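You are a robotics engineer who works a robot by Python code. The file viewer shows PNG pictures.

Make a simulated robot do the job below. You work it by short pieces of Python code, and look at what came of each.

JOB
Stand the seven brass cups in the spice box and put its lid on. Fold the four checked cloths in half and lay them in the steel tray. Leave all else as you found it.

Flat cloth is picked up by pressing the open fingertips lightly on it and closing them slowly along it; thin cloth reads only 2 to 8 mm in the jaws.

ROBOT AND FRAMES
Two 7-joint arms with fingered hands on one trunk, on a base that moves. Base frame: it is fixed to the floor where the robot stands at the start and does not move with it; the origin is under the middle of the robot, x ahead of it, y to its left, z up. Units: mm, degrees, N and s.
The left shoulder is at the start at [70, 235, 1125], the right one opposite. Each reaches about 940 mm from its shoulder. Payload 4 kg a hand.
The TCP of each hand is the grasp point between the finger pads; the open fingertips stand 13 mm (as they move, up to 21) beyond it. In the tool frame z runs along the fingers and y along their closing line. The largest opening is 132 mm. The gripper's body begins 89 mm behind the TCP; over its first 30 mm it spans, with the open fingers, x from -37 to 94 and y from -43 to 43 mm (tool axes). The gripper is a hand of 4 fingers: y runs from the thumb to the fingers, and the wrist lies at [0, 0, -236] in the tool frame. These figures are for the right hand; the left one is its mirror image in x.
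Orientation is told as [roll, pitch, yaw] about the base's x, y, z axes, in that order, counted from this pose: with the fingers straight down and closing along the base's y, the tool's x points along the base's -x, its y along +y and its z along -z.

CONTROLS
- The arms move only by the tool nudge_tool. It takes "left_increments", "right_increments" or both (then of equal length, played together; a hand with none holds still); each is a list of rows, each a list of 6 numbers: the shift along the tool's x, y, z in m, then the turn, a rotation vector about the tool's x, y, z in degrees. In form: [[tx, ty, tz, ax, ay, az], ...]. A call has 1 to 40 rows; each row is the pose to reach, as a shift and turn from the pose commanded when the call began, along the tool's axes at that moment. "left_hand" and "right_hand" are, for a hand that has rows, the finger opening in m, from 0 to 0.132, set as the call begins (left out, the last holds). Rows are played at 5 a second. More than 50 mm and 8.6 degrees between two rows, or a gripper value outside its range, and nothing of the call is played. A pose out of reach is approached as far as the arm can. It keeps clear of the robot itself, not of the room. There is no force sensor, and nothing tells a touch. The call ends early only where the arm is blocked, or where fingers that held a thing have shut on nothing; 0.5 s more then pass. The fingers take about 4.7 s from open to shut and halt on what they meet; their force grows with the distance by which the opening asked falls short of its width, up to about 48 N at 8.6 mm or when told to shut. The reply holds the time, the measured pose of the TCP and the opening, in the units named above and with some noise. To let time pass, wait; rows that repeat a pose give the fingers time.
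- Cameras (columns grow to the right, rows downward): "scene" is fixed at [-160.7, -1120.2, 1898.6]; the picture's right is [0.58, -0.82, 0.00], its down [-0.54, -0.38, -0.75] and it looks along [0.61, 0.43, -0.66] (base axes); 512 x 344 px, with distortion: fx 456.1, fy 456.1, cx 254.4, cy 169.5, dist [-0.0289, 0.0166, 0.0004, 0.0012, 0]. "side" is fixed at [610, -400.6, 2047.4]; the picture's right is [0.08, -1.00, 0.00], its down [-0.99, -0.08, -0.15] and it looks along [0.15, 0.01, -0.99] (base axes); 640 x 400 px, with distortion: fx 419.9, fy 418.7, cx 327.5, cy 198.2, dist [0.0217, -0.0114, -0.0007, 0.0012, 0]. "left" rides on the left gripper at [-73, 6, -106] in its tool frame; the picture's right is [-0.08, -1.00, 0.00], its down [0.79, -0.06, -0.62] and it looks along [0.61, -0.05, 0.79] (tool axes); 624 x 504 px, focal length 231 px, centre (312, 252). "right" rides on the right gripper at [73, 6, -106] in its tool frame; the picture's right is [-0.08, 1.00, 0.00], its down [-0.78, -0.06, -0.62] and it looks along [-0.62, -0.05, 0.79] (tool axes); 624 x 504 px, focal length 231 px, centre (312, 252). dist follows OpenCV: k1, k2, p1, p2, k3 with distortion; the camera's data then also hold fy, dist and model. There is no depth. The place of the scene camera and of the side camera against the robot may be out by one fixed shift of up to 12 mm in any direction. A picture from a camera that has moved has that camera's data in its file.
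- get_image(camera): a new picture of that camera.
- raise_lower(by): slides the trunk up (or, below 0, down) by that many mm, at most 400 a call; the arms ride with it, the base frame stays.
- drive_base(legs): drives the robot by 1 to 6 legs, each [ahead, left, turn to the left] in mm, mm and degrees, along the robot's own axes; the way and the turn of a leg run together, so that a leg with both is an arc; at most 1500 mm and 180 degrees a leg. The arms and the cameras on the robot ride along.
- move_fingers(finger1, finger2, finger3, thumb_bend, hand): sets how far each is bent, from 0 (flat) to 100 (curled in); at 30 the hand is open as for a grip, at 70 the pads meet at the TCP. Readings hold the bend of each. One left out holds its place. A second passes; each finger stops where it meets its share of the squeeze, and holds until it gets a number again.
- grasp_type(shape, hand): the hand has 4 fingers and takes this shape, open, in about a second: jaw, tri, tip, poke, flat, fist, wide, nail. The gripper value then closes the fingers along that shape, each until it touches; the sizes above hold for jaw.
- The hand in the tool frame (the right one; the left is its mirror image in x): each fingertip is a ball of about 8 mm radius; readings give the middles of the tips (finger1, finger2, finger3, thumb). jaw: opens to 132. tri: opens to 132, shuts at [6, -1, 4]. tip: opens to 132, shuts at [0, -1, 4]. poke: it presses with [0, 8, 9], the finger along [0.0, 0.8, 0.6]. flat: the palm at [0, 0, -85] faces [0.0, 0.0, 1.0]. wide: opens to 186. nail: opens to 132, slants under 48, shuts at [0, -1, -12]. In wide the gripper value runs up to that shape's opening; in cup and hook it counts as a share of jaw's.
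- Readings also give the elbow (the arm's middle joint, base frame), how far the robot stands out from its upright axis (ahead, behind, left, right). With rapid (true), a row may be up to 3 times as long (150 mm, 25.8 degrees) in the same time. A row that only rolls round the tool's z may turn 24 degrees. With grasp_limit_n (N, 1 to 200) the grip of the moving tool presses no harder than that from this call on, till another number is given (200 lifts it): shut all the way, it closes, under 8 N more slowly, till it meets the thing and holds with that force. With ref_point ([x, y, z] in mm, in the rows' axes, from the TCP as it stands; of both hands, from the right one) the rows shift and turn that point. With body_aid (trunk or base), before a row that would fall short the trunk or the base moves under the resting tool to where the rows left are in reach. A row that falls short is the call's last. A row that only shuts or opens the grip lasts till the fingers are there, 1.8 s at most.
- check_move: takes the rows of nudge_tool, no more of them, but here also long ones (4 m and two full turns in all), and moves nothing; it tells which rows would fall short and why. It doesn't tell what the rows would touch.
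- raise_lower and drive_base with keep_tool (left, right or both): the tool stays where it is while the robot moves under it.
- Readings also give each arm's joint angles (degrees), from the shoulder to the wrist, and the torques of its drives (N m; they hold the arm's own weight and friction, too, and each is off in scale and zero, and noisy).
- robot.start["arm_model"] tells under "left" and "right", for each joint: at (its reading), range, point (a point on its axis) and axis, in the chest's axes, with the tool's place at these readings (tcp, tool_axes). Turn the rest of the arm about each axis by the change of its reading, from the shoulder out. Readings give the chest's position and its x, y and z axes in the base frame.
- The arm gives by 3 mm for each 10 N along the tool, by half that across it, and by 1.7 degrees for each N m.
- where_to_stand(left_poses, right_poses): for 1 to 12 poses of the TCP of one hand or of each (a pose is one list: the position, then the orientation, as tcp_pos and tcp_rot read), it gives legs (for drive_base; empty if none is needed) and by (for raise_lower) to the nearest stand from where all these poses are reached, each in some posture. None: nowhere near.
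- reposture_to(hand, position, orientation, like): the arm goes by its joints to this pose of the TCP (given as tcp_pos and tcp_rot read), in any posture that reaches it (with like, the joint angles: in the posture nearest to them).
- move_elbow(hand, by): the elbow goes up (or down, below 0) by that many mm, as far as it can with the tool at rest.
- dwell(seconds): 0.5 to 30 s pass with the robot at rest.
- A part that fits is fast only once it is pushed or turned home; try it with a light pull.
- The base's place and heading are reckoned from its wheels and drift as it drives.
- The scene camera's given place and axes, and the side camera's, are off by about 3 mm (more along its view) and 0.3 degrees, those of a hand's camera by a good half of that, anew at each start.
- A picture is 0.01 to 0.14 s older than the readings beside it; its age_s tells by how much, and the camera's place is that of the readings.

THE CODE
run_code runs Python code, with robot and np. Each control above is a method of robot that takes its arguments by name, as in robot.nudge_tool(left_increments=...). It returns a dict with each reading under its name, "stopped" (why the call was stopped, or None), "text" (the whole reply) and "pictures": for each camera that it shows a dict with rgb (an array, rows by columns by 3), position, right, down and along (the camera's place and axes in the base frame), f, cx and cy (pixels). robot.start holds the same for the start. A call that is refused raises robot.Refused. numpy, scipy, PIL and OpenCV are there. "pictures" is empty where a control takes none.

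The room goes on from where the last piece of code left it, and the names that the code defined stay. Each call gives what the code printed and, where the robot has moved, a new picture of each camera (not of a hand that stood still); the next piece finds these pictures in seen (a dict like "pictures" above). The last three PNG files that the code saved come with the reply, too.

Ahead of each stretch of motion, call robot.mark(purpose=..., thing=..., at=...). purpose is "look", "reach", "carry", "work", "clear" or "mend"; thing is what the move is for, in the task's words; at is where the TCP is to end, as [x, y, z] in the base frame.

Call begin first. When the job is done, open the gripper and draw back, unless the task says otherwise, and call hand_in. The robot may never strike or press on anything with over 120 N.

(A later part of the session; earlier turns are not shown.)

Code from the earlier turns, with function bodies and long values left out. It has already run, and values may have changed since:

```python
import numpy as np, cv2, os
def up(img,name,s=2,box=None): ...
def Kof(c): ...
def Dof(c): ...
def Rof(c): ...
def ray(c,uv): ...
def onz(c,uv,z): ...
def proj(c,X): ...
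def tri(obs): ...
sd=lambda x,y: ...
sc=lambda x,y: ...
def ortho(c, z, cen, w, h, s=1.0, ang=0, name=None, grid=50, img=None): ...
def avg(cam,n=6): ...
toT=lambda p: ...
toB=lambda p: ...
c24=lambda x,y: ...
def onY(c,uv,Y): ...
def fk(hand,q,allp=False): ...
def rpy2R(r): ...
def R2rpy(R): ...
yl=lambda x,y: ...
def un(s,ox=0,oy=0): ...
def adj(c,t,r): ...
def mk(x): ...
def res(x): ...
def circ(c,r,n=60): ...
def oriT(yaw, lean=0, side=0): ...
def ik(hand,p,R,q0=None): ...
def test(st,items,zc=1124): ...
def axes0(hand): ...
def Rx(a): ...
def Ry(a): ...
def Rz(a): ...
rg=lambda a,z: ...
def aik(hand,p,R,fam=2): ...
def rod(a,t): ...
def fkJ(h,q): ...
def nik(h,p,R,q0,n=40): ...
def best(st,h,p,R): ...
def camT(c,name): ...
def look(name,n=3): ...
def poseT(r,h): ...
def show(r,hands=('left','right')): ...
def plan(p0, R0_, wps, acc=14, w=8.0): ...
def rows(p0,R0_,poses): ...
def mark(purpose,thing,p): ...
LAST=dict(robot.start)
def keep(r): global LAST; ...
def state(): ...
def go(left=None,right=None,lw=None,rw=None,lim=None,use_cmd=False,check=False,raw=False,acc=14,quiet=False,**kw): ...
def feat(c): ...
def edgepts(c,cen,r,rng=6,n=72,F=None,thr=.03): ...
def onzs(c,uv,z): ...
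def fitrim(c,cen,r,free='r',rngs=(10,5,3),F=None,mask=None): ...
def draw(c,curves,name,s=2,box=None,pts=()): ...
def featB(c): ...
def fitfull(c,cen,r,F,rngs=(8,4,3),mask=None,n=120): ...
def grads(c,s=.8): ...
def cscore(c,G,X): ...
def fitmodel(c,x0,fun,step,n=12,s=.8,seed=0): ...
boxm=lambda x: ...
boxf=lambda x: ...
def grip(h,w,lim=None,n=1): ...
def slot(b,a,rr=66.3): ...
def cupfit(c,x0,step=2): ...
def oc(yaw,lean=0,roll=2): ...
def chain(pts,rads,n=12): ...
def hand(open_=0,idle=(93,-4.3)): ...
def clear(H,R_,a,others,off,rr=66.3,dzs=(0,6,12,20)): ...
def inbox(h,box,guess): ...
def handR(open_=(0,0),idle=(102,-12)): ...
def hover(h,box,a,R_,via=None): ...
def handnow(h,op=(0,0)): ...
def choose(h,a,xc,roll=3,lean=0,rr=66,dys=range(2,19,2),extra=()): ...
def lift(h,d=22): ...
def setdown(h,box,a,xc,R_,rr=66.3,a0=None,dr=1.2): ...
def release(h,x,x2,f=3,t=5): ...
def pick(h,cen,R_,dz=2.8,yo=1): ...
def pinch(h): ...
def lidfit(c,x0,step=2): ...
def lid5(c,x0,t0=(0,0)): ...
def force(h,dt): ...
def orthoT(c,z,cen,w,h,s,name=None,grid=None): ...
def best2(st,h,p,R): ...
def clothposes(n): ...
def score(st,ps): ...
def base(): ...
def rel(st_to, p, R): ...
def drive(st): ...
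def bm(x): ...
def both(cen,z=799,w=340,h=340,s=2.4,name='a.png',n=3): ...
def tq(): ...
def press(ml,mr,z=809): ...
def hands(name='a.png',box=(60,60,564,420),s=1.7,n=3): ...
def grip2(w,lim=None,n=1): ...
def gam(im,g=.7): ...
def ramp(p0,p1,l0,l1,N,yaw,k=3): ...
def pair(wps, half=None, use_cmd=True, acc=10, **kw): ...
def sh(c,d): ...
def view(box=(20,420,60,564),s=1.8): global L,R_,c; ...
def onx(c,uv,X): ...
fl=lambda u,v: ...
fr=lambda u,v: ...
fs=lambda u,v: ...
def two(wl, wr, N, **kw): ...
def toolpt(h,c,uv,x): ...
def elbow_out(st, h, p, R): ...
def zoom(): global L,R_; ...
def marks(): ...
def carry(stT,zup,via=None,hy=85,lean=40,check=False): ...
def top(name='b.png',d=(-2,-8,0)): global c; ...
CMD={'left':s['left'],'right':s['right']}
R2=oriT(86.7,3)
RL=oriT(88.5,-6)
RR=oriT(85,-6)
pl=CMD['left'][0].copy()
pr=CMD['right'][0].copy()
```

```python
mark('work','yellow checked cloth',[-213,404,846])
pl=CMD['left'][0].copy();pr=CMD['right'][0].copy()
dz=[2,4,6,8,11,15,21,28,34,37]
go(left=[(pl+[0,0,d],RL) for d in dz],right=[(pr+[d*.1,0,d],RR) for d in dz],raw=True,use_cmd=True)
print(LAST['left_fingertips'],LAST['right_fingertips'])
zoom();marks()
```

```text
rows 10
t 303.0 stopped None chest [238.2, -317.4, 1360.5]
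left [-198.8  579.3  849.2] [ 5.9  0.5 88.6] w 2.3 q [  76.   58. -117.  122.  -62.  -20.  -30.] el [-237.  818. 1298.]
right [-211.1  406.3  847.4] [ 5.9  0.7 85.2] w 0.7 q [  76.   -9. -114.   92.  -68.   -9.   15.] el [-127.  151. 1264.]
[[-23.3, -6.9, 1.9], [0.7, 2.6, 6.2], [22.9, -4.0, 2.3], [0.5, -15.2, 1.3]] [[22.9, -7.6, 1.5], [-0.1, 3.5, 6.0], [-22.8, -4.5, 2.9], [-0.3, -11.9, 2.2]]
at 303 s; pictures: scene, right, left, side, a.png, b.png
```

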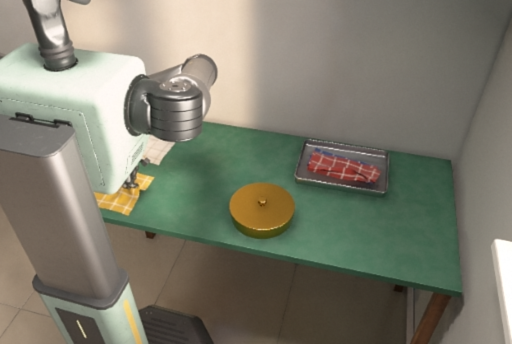

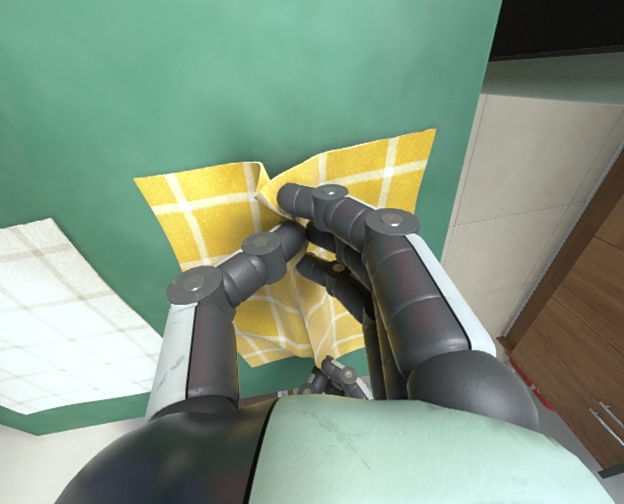

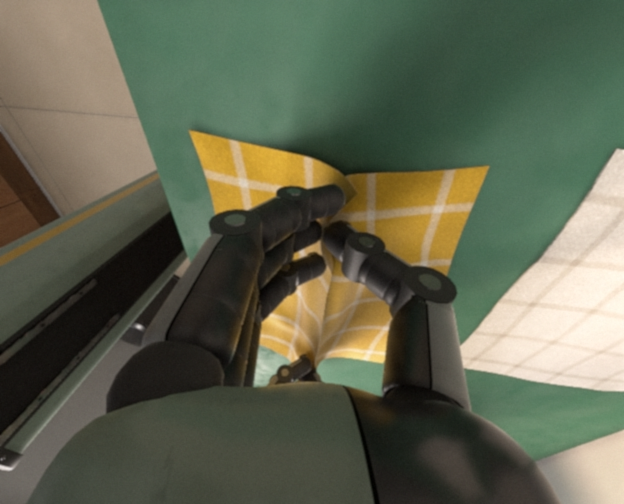

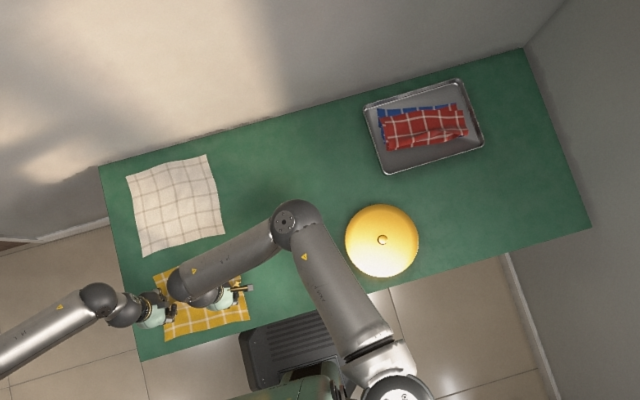

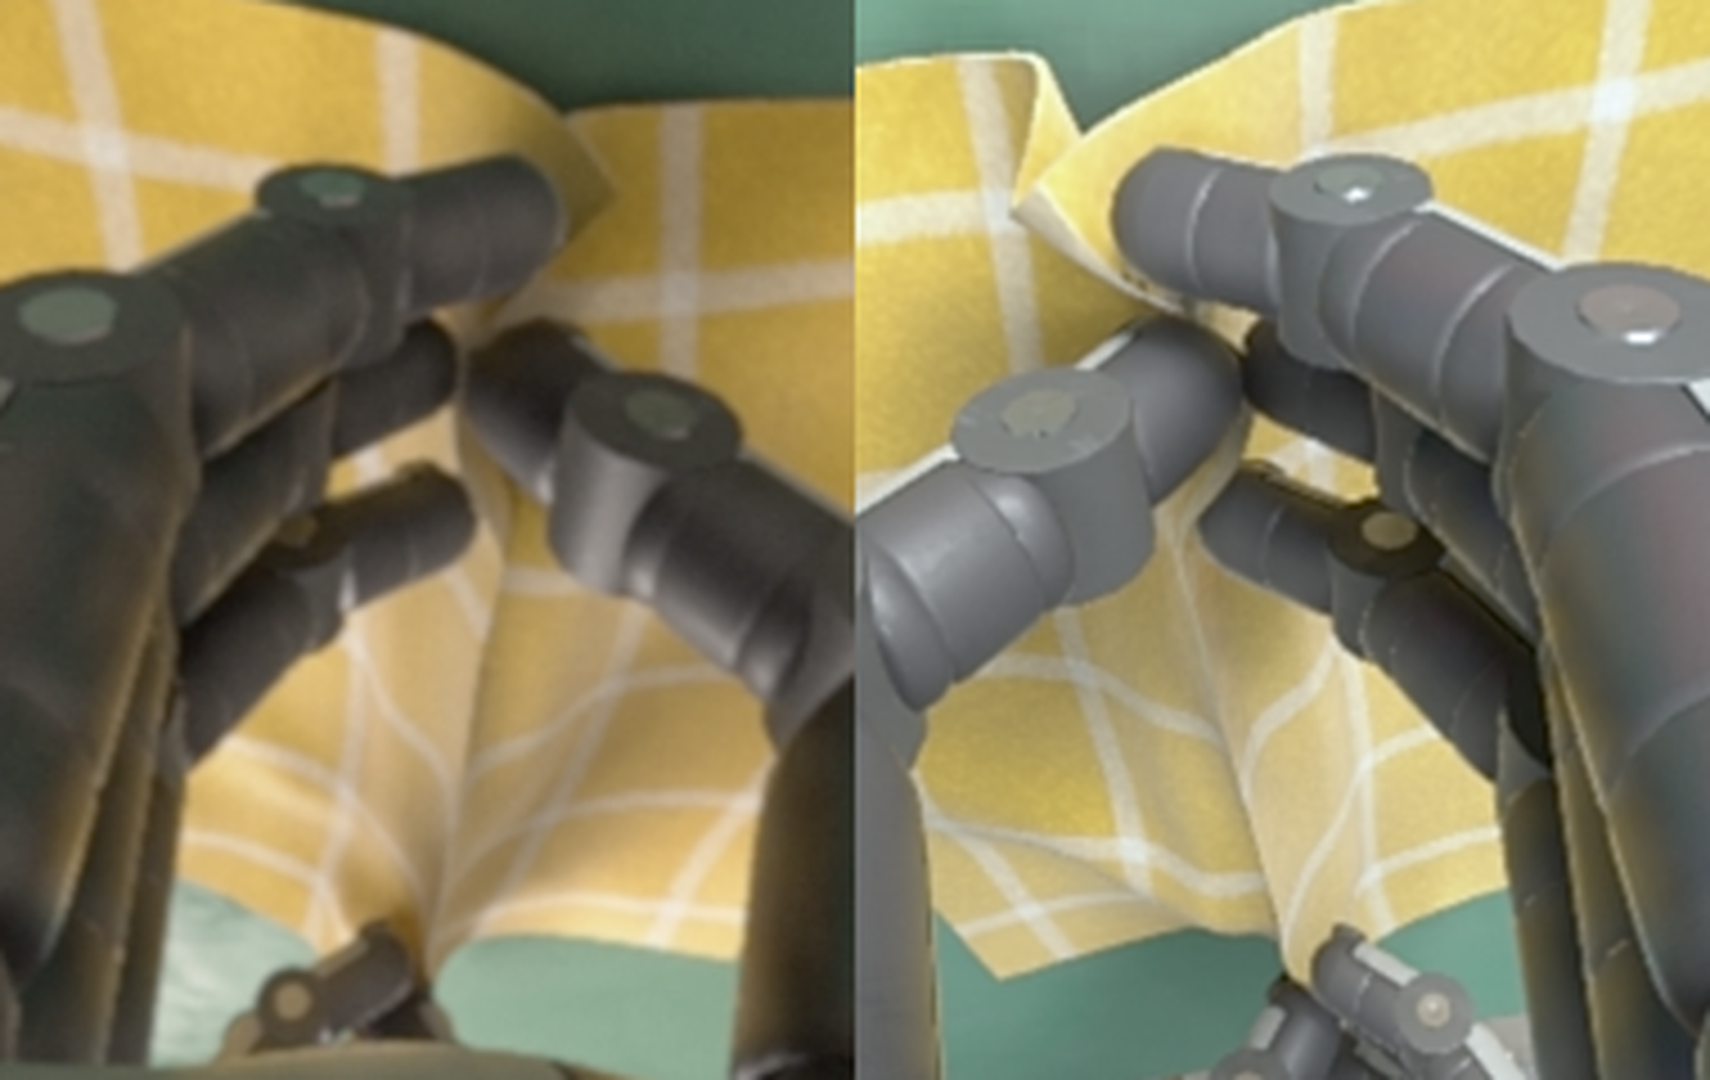

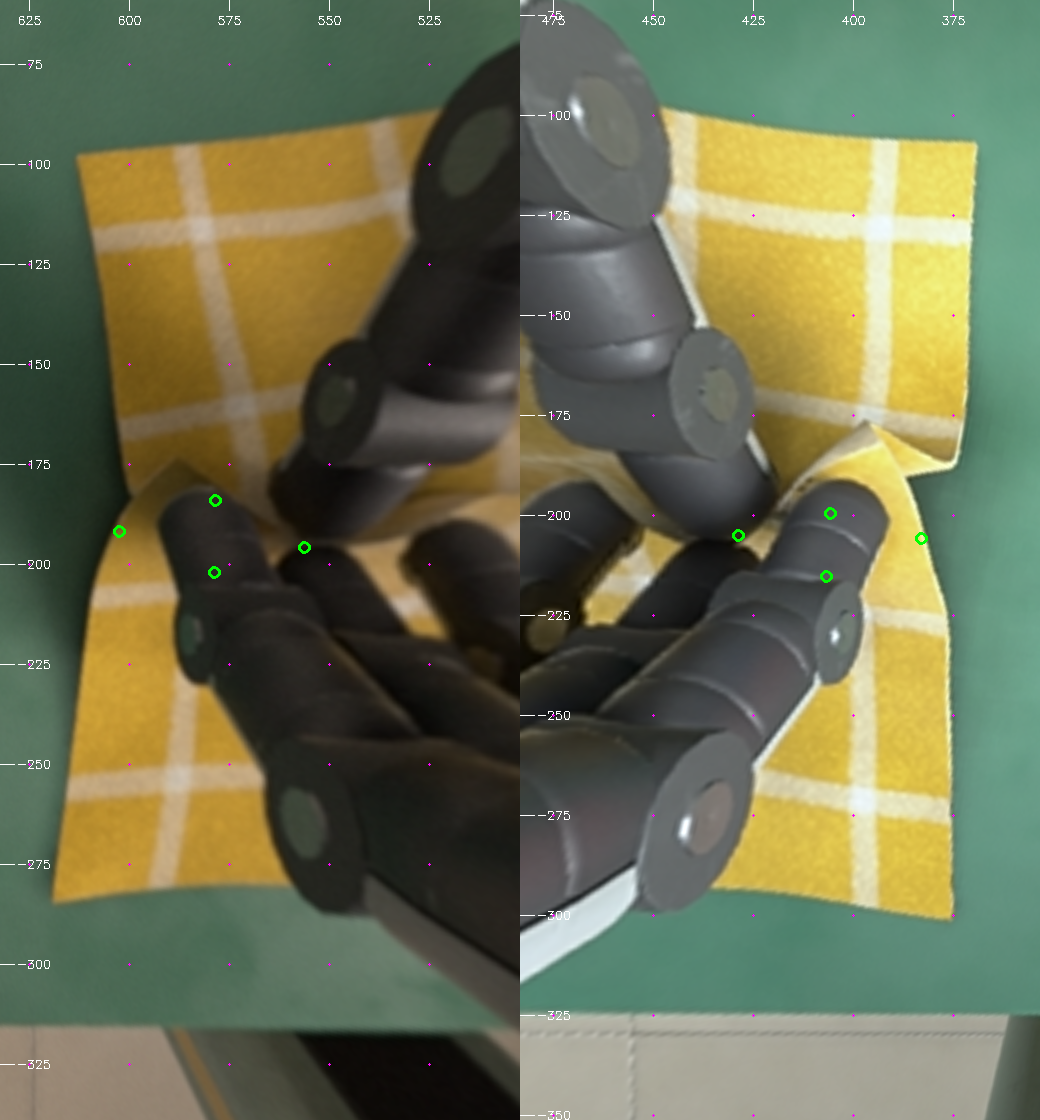

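```python
stT=(-524,-73,-18)
r=carry(stT,985,hy=86,check=True)
```

```text
[154. 285. 985.] [-23.  83.   1.]
21 left hand would fall short: row 7, 8 (row 7: joint 4 at its end (1 is at the shoulder); short by 8.0 mm and 1.0 degrees; another posture of the arm reaches the last pose; with body_aid the robot looks for a place from which the rows are in reach)
left fingertips at the last pose, as now bent (base frame): [[814.0, -15.0, 990.0], [825.0, -36.0, 981.0], [839.0, -54.0, 987.0], [833.0, -30.0, 995.0]]
right fingertips at the last pose, as now bent (base frame): [[943.0, -190.0, 989.0], [924.0, -176.0, 978.0], [914.0, -155.0, 985.0], [932.0, -170.0, 991.0]]
at 303 s; pictures: scene, side
```

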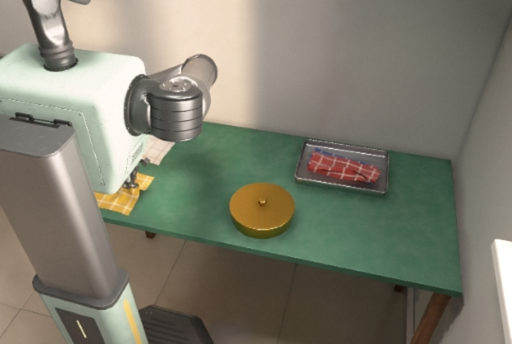

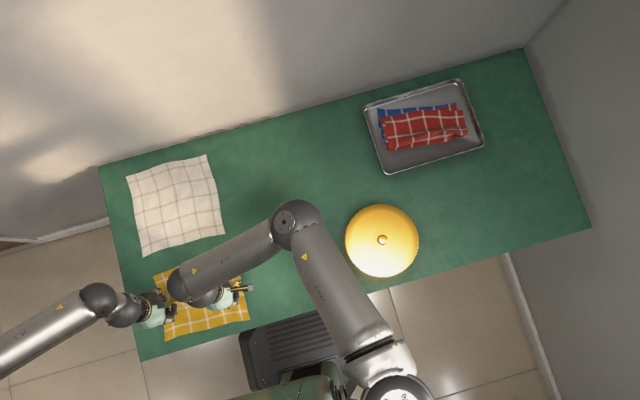

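```python
m=(CMD['left'][0]+CMD['right'][0])/2
p,R=rel(stT,[112,-287,985],oriT(90,40));hv=rel(stT,[114,-287+86,986.3],R)[0]-p
W=[([m[0]+18,m[1],955],oriT(89,-1),20,40),(p,R,34)]
r=pair(W,half=hv,check=True)
```

```text
21 every row is in reach
left fingertips at the last pose, as now bent (base frame): [[814.0, -15.0, 990.0], [825.0, -36.0, 981.0], [839.0, -54.0, 987.0], [833.0, -30.0, 995.0]]
right fingertips at the last pose, as now bent (base frame): [[943.0, -190.0, 989.0], [924.0, -176.0, 978.0], [914.0, -155.0, 985.0], [932.0, -170.0, 991.0]]
at 303 s; pictures: scene, side
```

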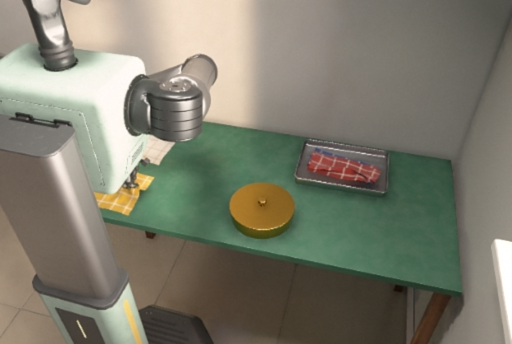

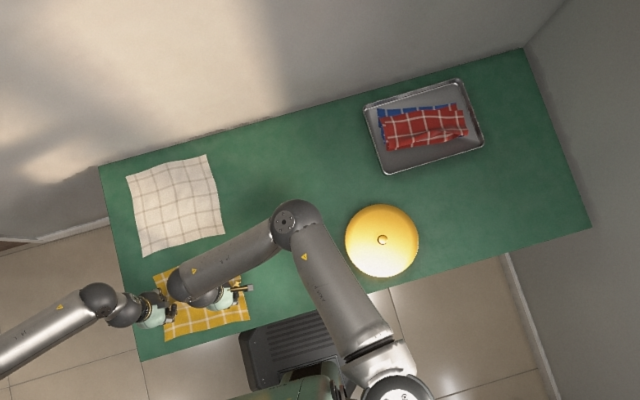

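```python
mark('carry','yellow checked cloth',p-hv)
r=pair(W,half=hv)
print(LAST['left_fingertips'],LAST['right_fingertips'])
hands(box=(100,60,524,420),s=2)
c=look('side',4);up(gam(c['rgb'][120:330,110:340]),'b.png',5)
c2=look('scene',4);up(gam(c2['rgb'][60:230,100:330]),'c.png',5)
```

```text
rows 21
t 307.6 stopped None chest [241.0, -319.7, 1360.5]
left [131.8 368.4 987. ] [-39.9  -0.1 106.6] w 2.3 q [  93.    9. -115.   89.  -72.  -36.   10.] el [ -96.  562. 1364.]
right [176.7 204.3 984.2] [-39.9   0.3 106.7] w 0.0 q [  97.   27. -124.   93.  -30.  -25.  -48.] el [-135.  -67. 1380.]
[[-23.3, -6.9, 1.9], [0.7, 2.6, 6.2], [22.5, -3.8, 2.0], [0.5, -15.2, 1.3]] [[22.9, -7.6, 1.5], [-0.1, 3.5, 6.0], [-22.2, -3.8, 2.0], [0.1, -11.9, 1.1]]
at 309 s; pictures: scene, right, left, side, a.png, b.png, c.png
```

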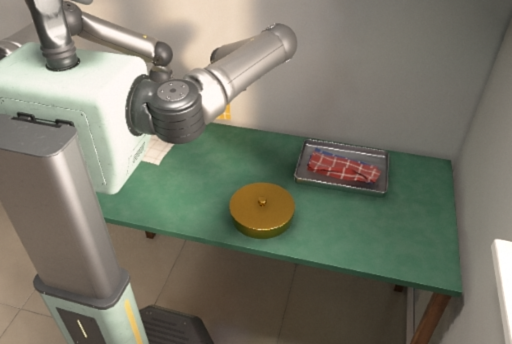

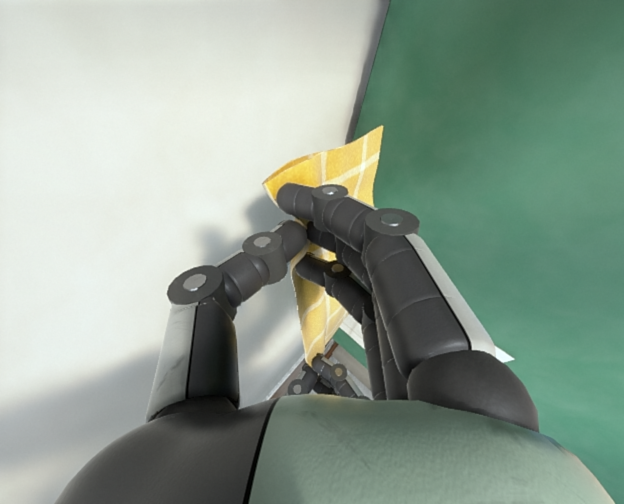

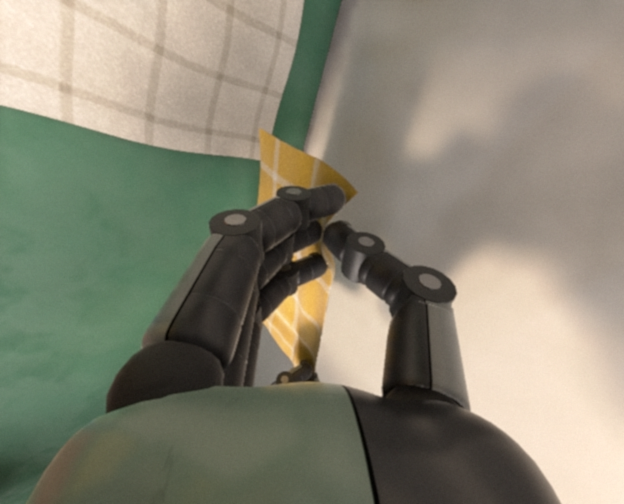

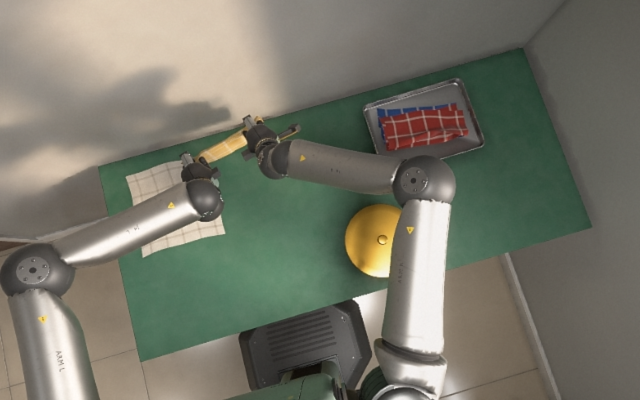

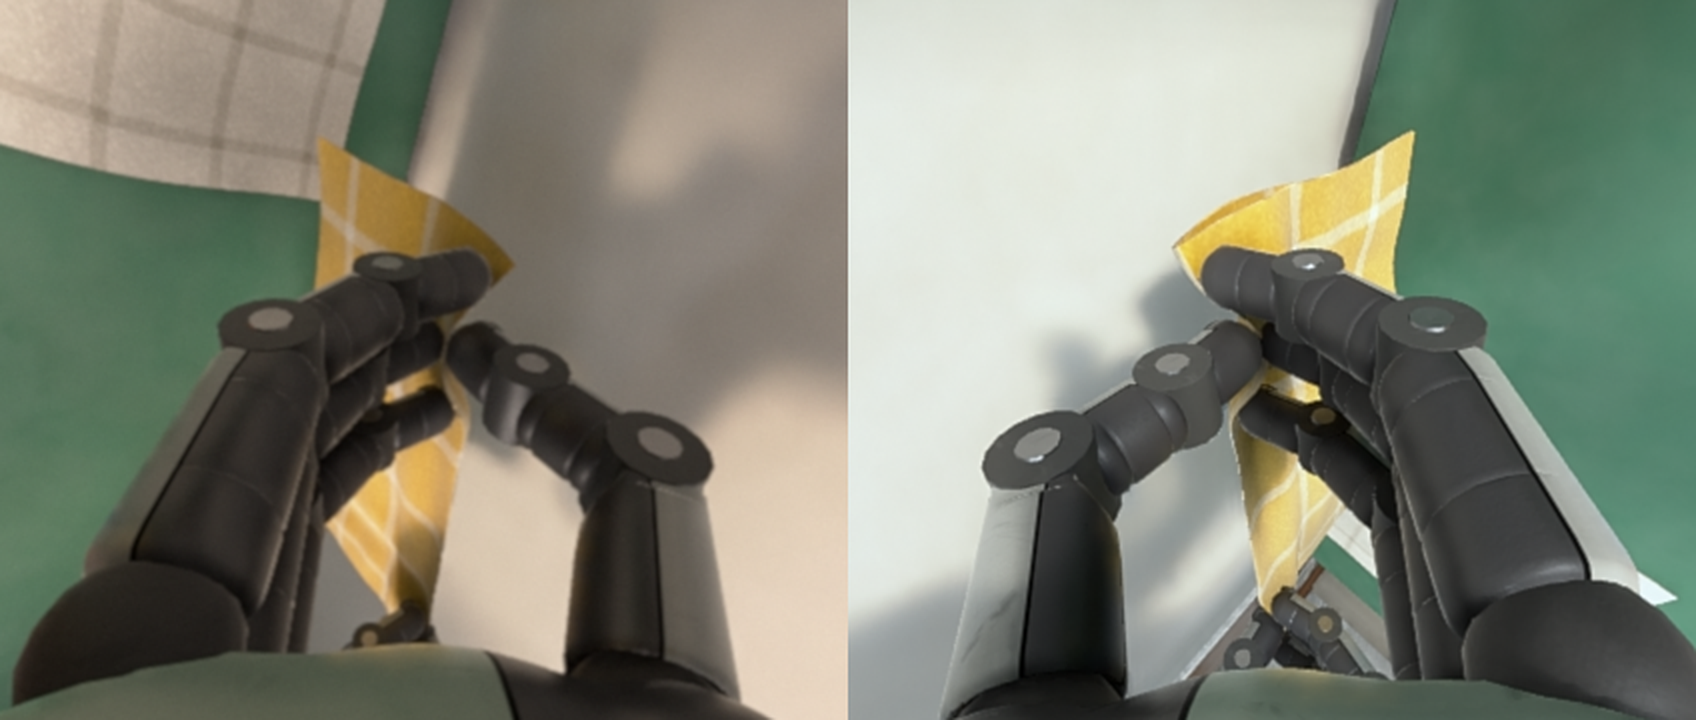

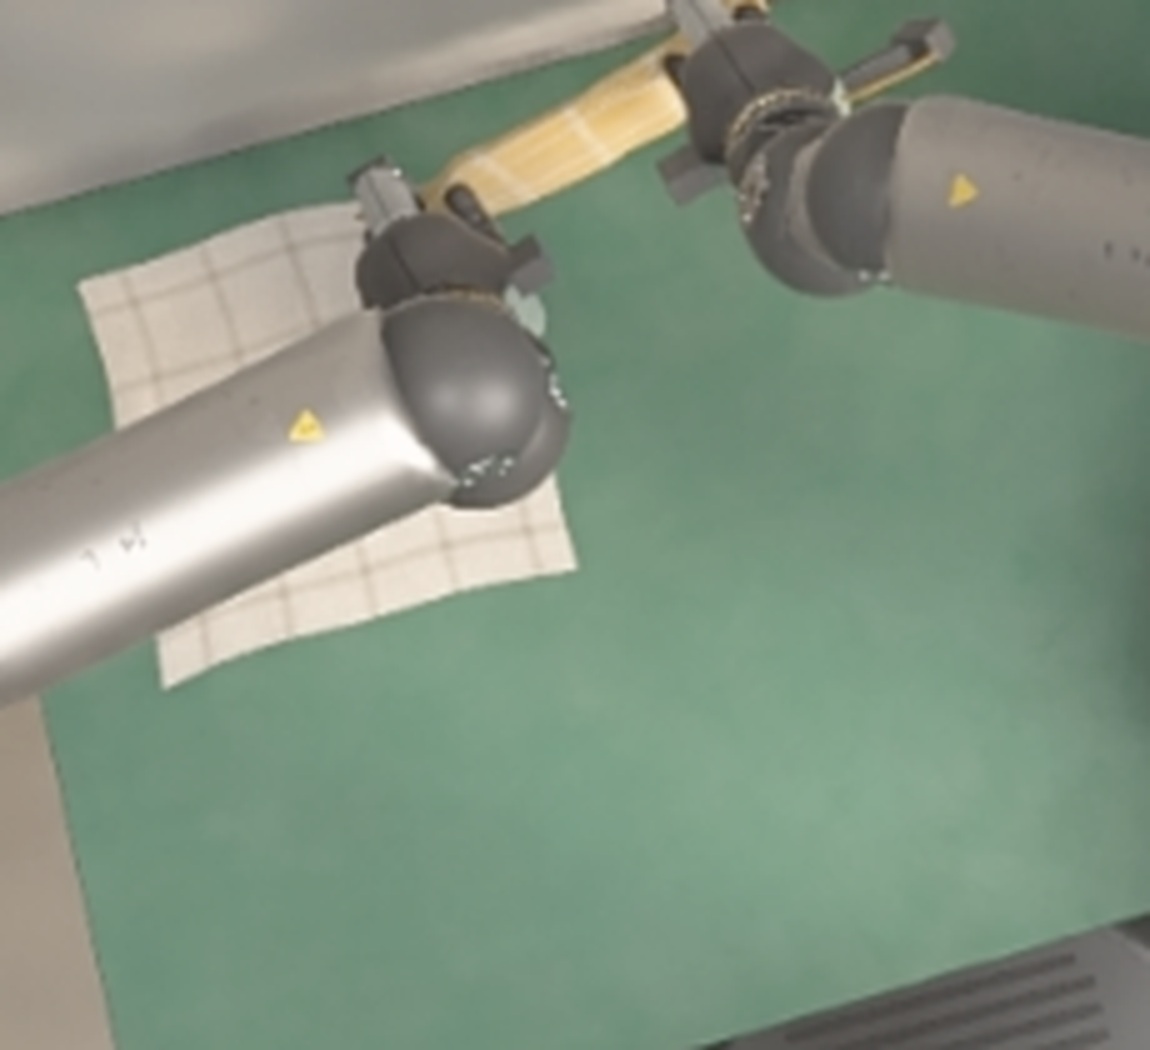

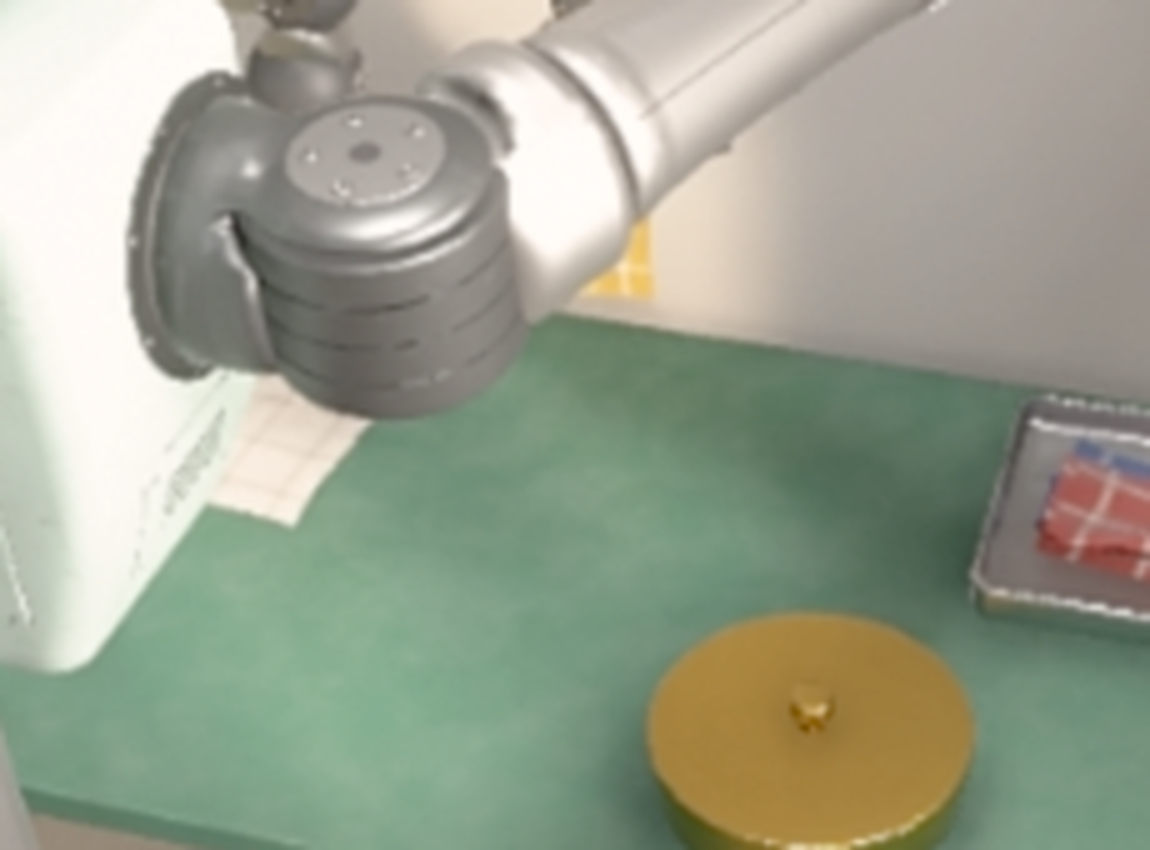

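```python
mark('carry','yellow checked cloth',[112,-373,985])
drive(stT)
s=state();CMD={'left':s['left'],'right':s['right']}
both((117,-287),z=823,w=420,h=330,s=2)
c2=look('scene',4);up(gam(c2['rgb'][40:230,240:440]),'c.png',5)
top()
```

```text
t 311.6 stopped None chest [370.7, -690.1, 1360.5]
left [ 112.5 -209.9  986.8] [-39.9  -0.2  89.9] w 2.3 q [  93.    9. -115.   89.  -72.  -37.   10.] el [ -49.   42. 1364.]
right [ 109.  -380.7  984.4] [-39.9   0.2  90. ] w 0.0 q [  97.   27. -124.   93.  -30.  -25.  -48.] el [-267. -550. 1381.]
base [-528.7  -77.2  -17.9] None
at 312 s; pictures: scene, right, left, side, a.png, c.png, b.png
```

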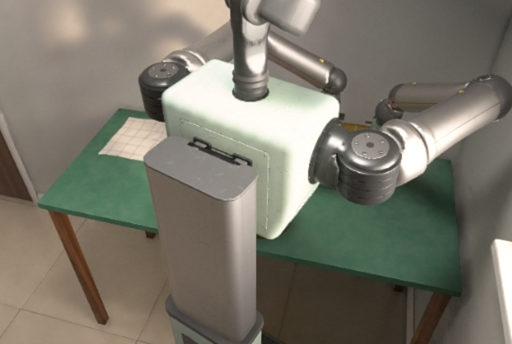

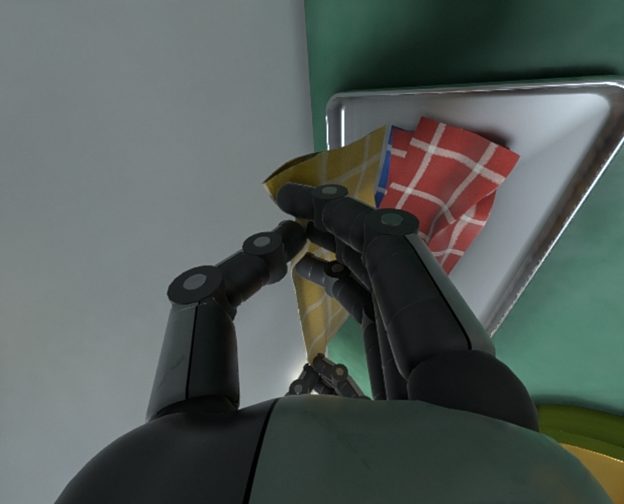

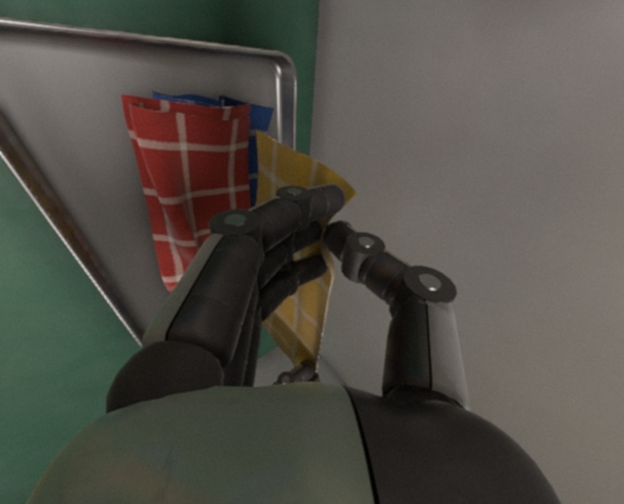

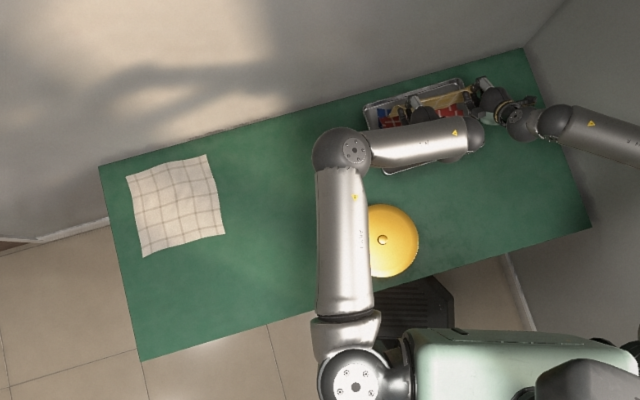

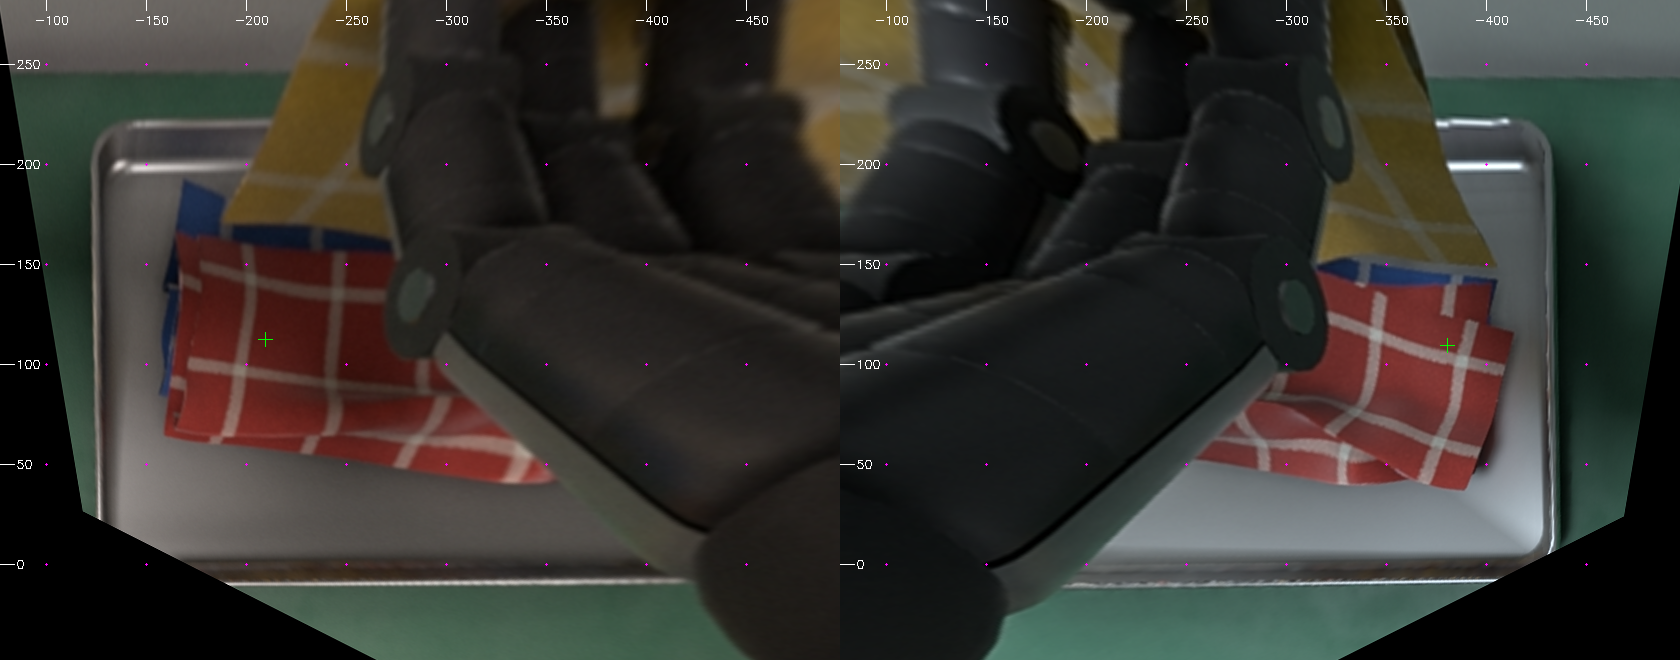

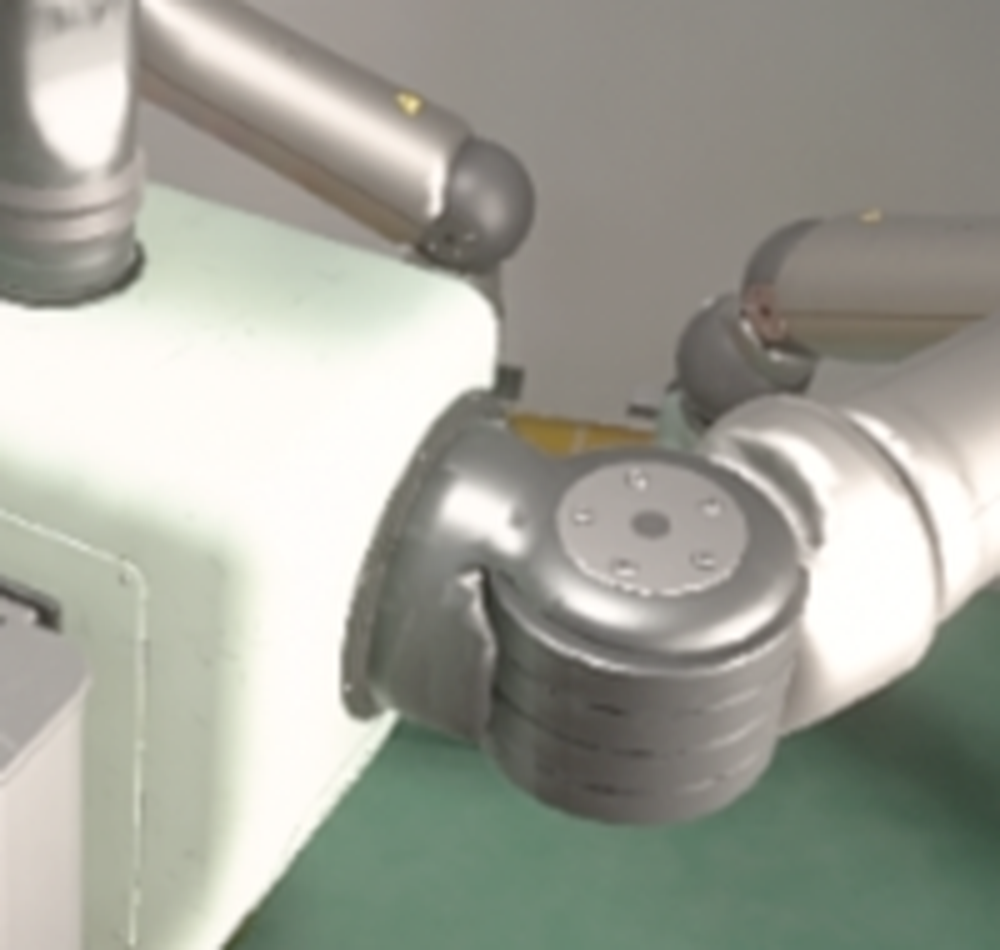

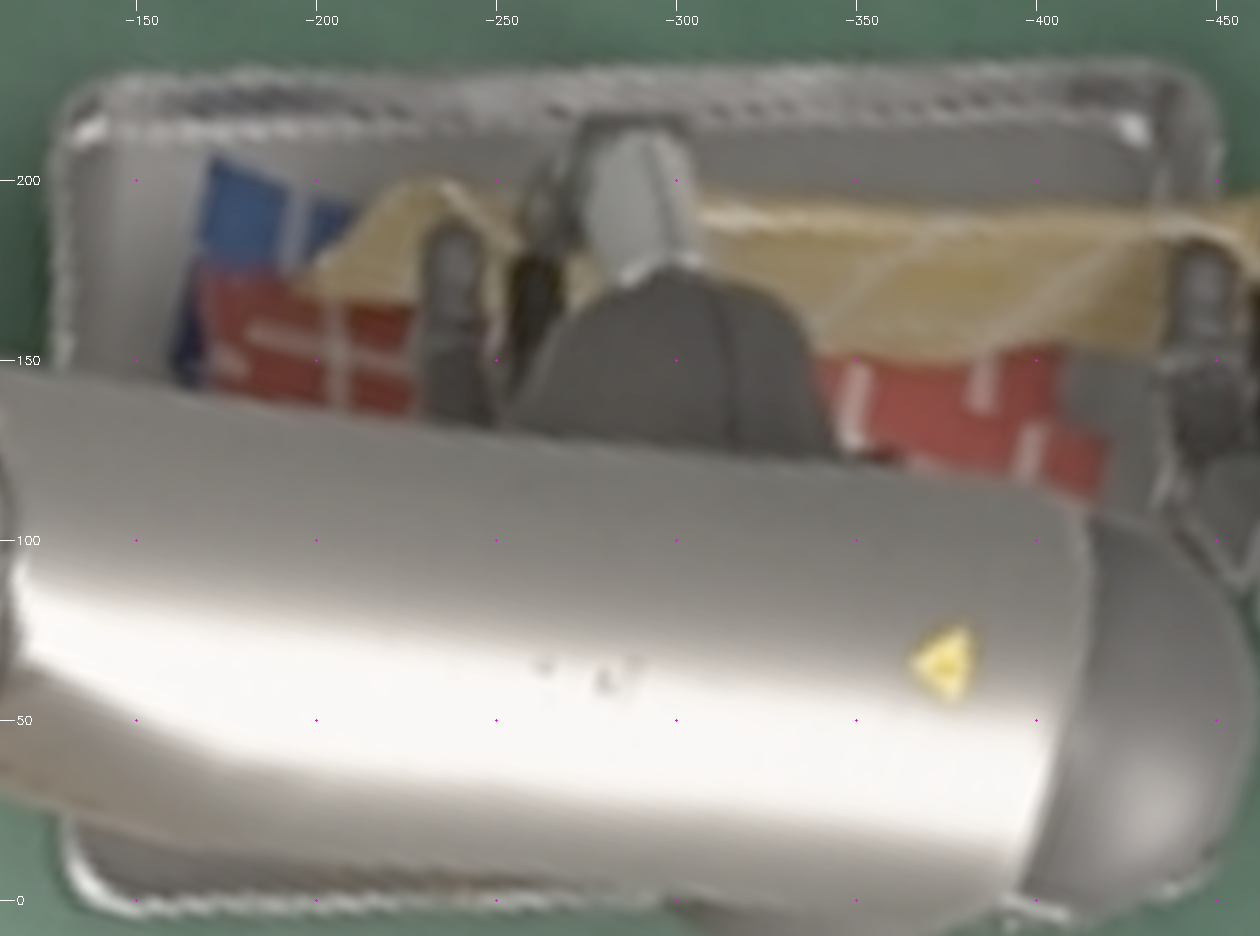

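```python
Y0=-280
W=[([172,Y0,947],oriT(90,55),24,14),([168,Y0,922],None,13,8),([118,Y0,898],None,15,18),([66,Y0,853],oriT(90,46),15,8),([52,Y0,846],oriT(90,38),8)]
r=pair(W,half=[0.5,85.5,1.4],check=True)
print(elbow_out((-528.7,-77.2,-17.9,235),'right',[52,Y0-85.5,845],oriT(90,38)))
```

```text
19 every row is in reach
left fingertips at the last pose, as now bent (base frame): [[945.0, -568.0, 850.0], [949.0, -591.0, 841.0], [959.0, -612.0, 848.0], [959.0, -587.0, 855.0]]
right fingertips at the last pose, as now bent (base frame): [[1021.0, -771.0, 849.0], [1007.0, -751.0, 838.0], [1002.0, -729.0, 846.0], [1016.0, -748.0, 852.0]]
(np.float64(-255.8), -372, -330)
at 312 s; pictures: scene, side
```

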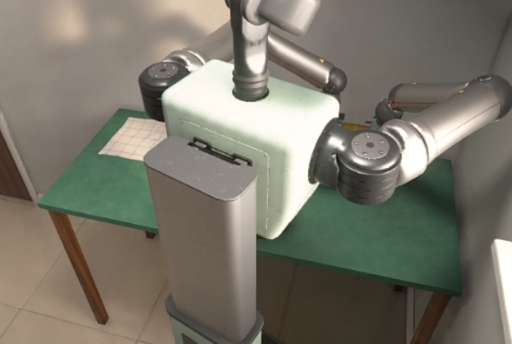

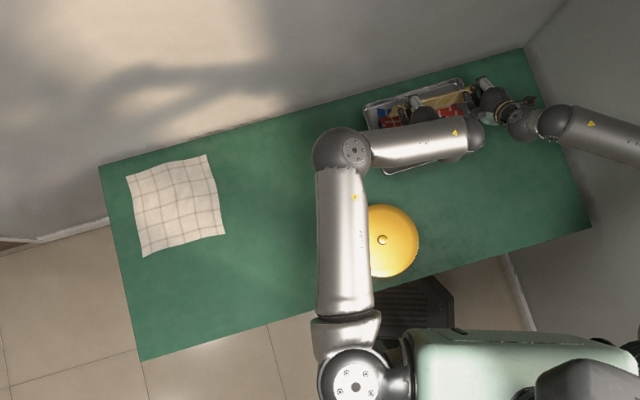

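```python
for zz in(1360.5,):
    print(elbow_out((-528.7,-77.2,-17.9,zz),'right',CMD['right'][0],CMD['right'][1]))
    print(elbow_out((-528.7,-77.2,-17.9,zz),'right',[52,Y0-85.5,845],oriT(90,38)))
    print(elbow_out((-528.7,-77.2,-17.9,zz),'right',[20,Y0-85.5,900],oriT(90,25)))
```

```text
(np.float64(43.3), -571, -565)
(np.float64(39.3), -558, -556)
(np.float64(36.7), -567, -558)
at 312 s; pictures: none, as the robot has not moved
```

```python
mark('carry','yellow checked cloth',[52,Y0-85.5,845])
r=pair(W,half=[0.5,85.5,1.4])
print(LAST['left_fingertips'],LAST['right_fingertips'])
up(np.hstack([gam(look(h,3)['rgb'][0:420,60:564]) for h in('left','right')]),'a.png',1.8)
top()
```

```text
rows 19
t 316.3 stopped None chest [370.0, -689.1, 1360.6]
left [  52.6 -194.1  847.3] [-38.2   0.1  90.1] w 2.3 q [  76.    8. -118.   84.  -63.  -50.    7.] el [ -65.   40. 1260.]
right [  51.9 -364.2  845.1] [-38.3   0.2  90. ] w 0.0 q [  75.   29. -119.   89.  -19.  -35.  -63.] el [-288. -555. 1265.]
[[-23.3, -6.9, 1.9], [0.7, 2.6, 6.2], [22.9, -3.2, 1.6], [0.5, -15.2, 1.3]] [[22.9, -7.6, 1.5], [-0.5, 5.1, 5.6], [-22.2, -3.8, 2.0], [0.1, -11.9, 1.1]]
at 316 s; pictures: scene, right, left, side, a.png, b.png
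```

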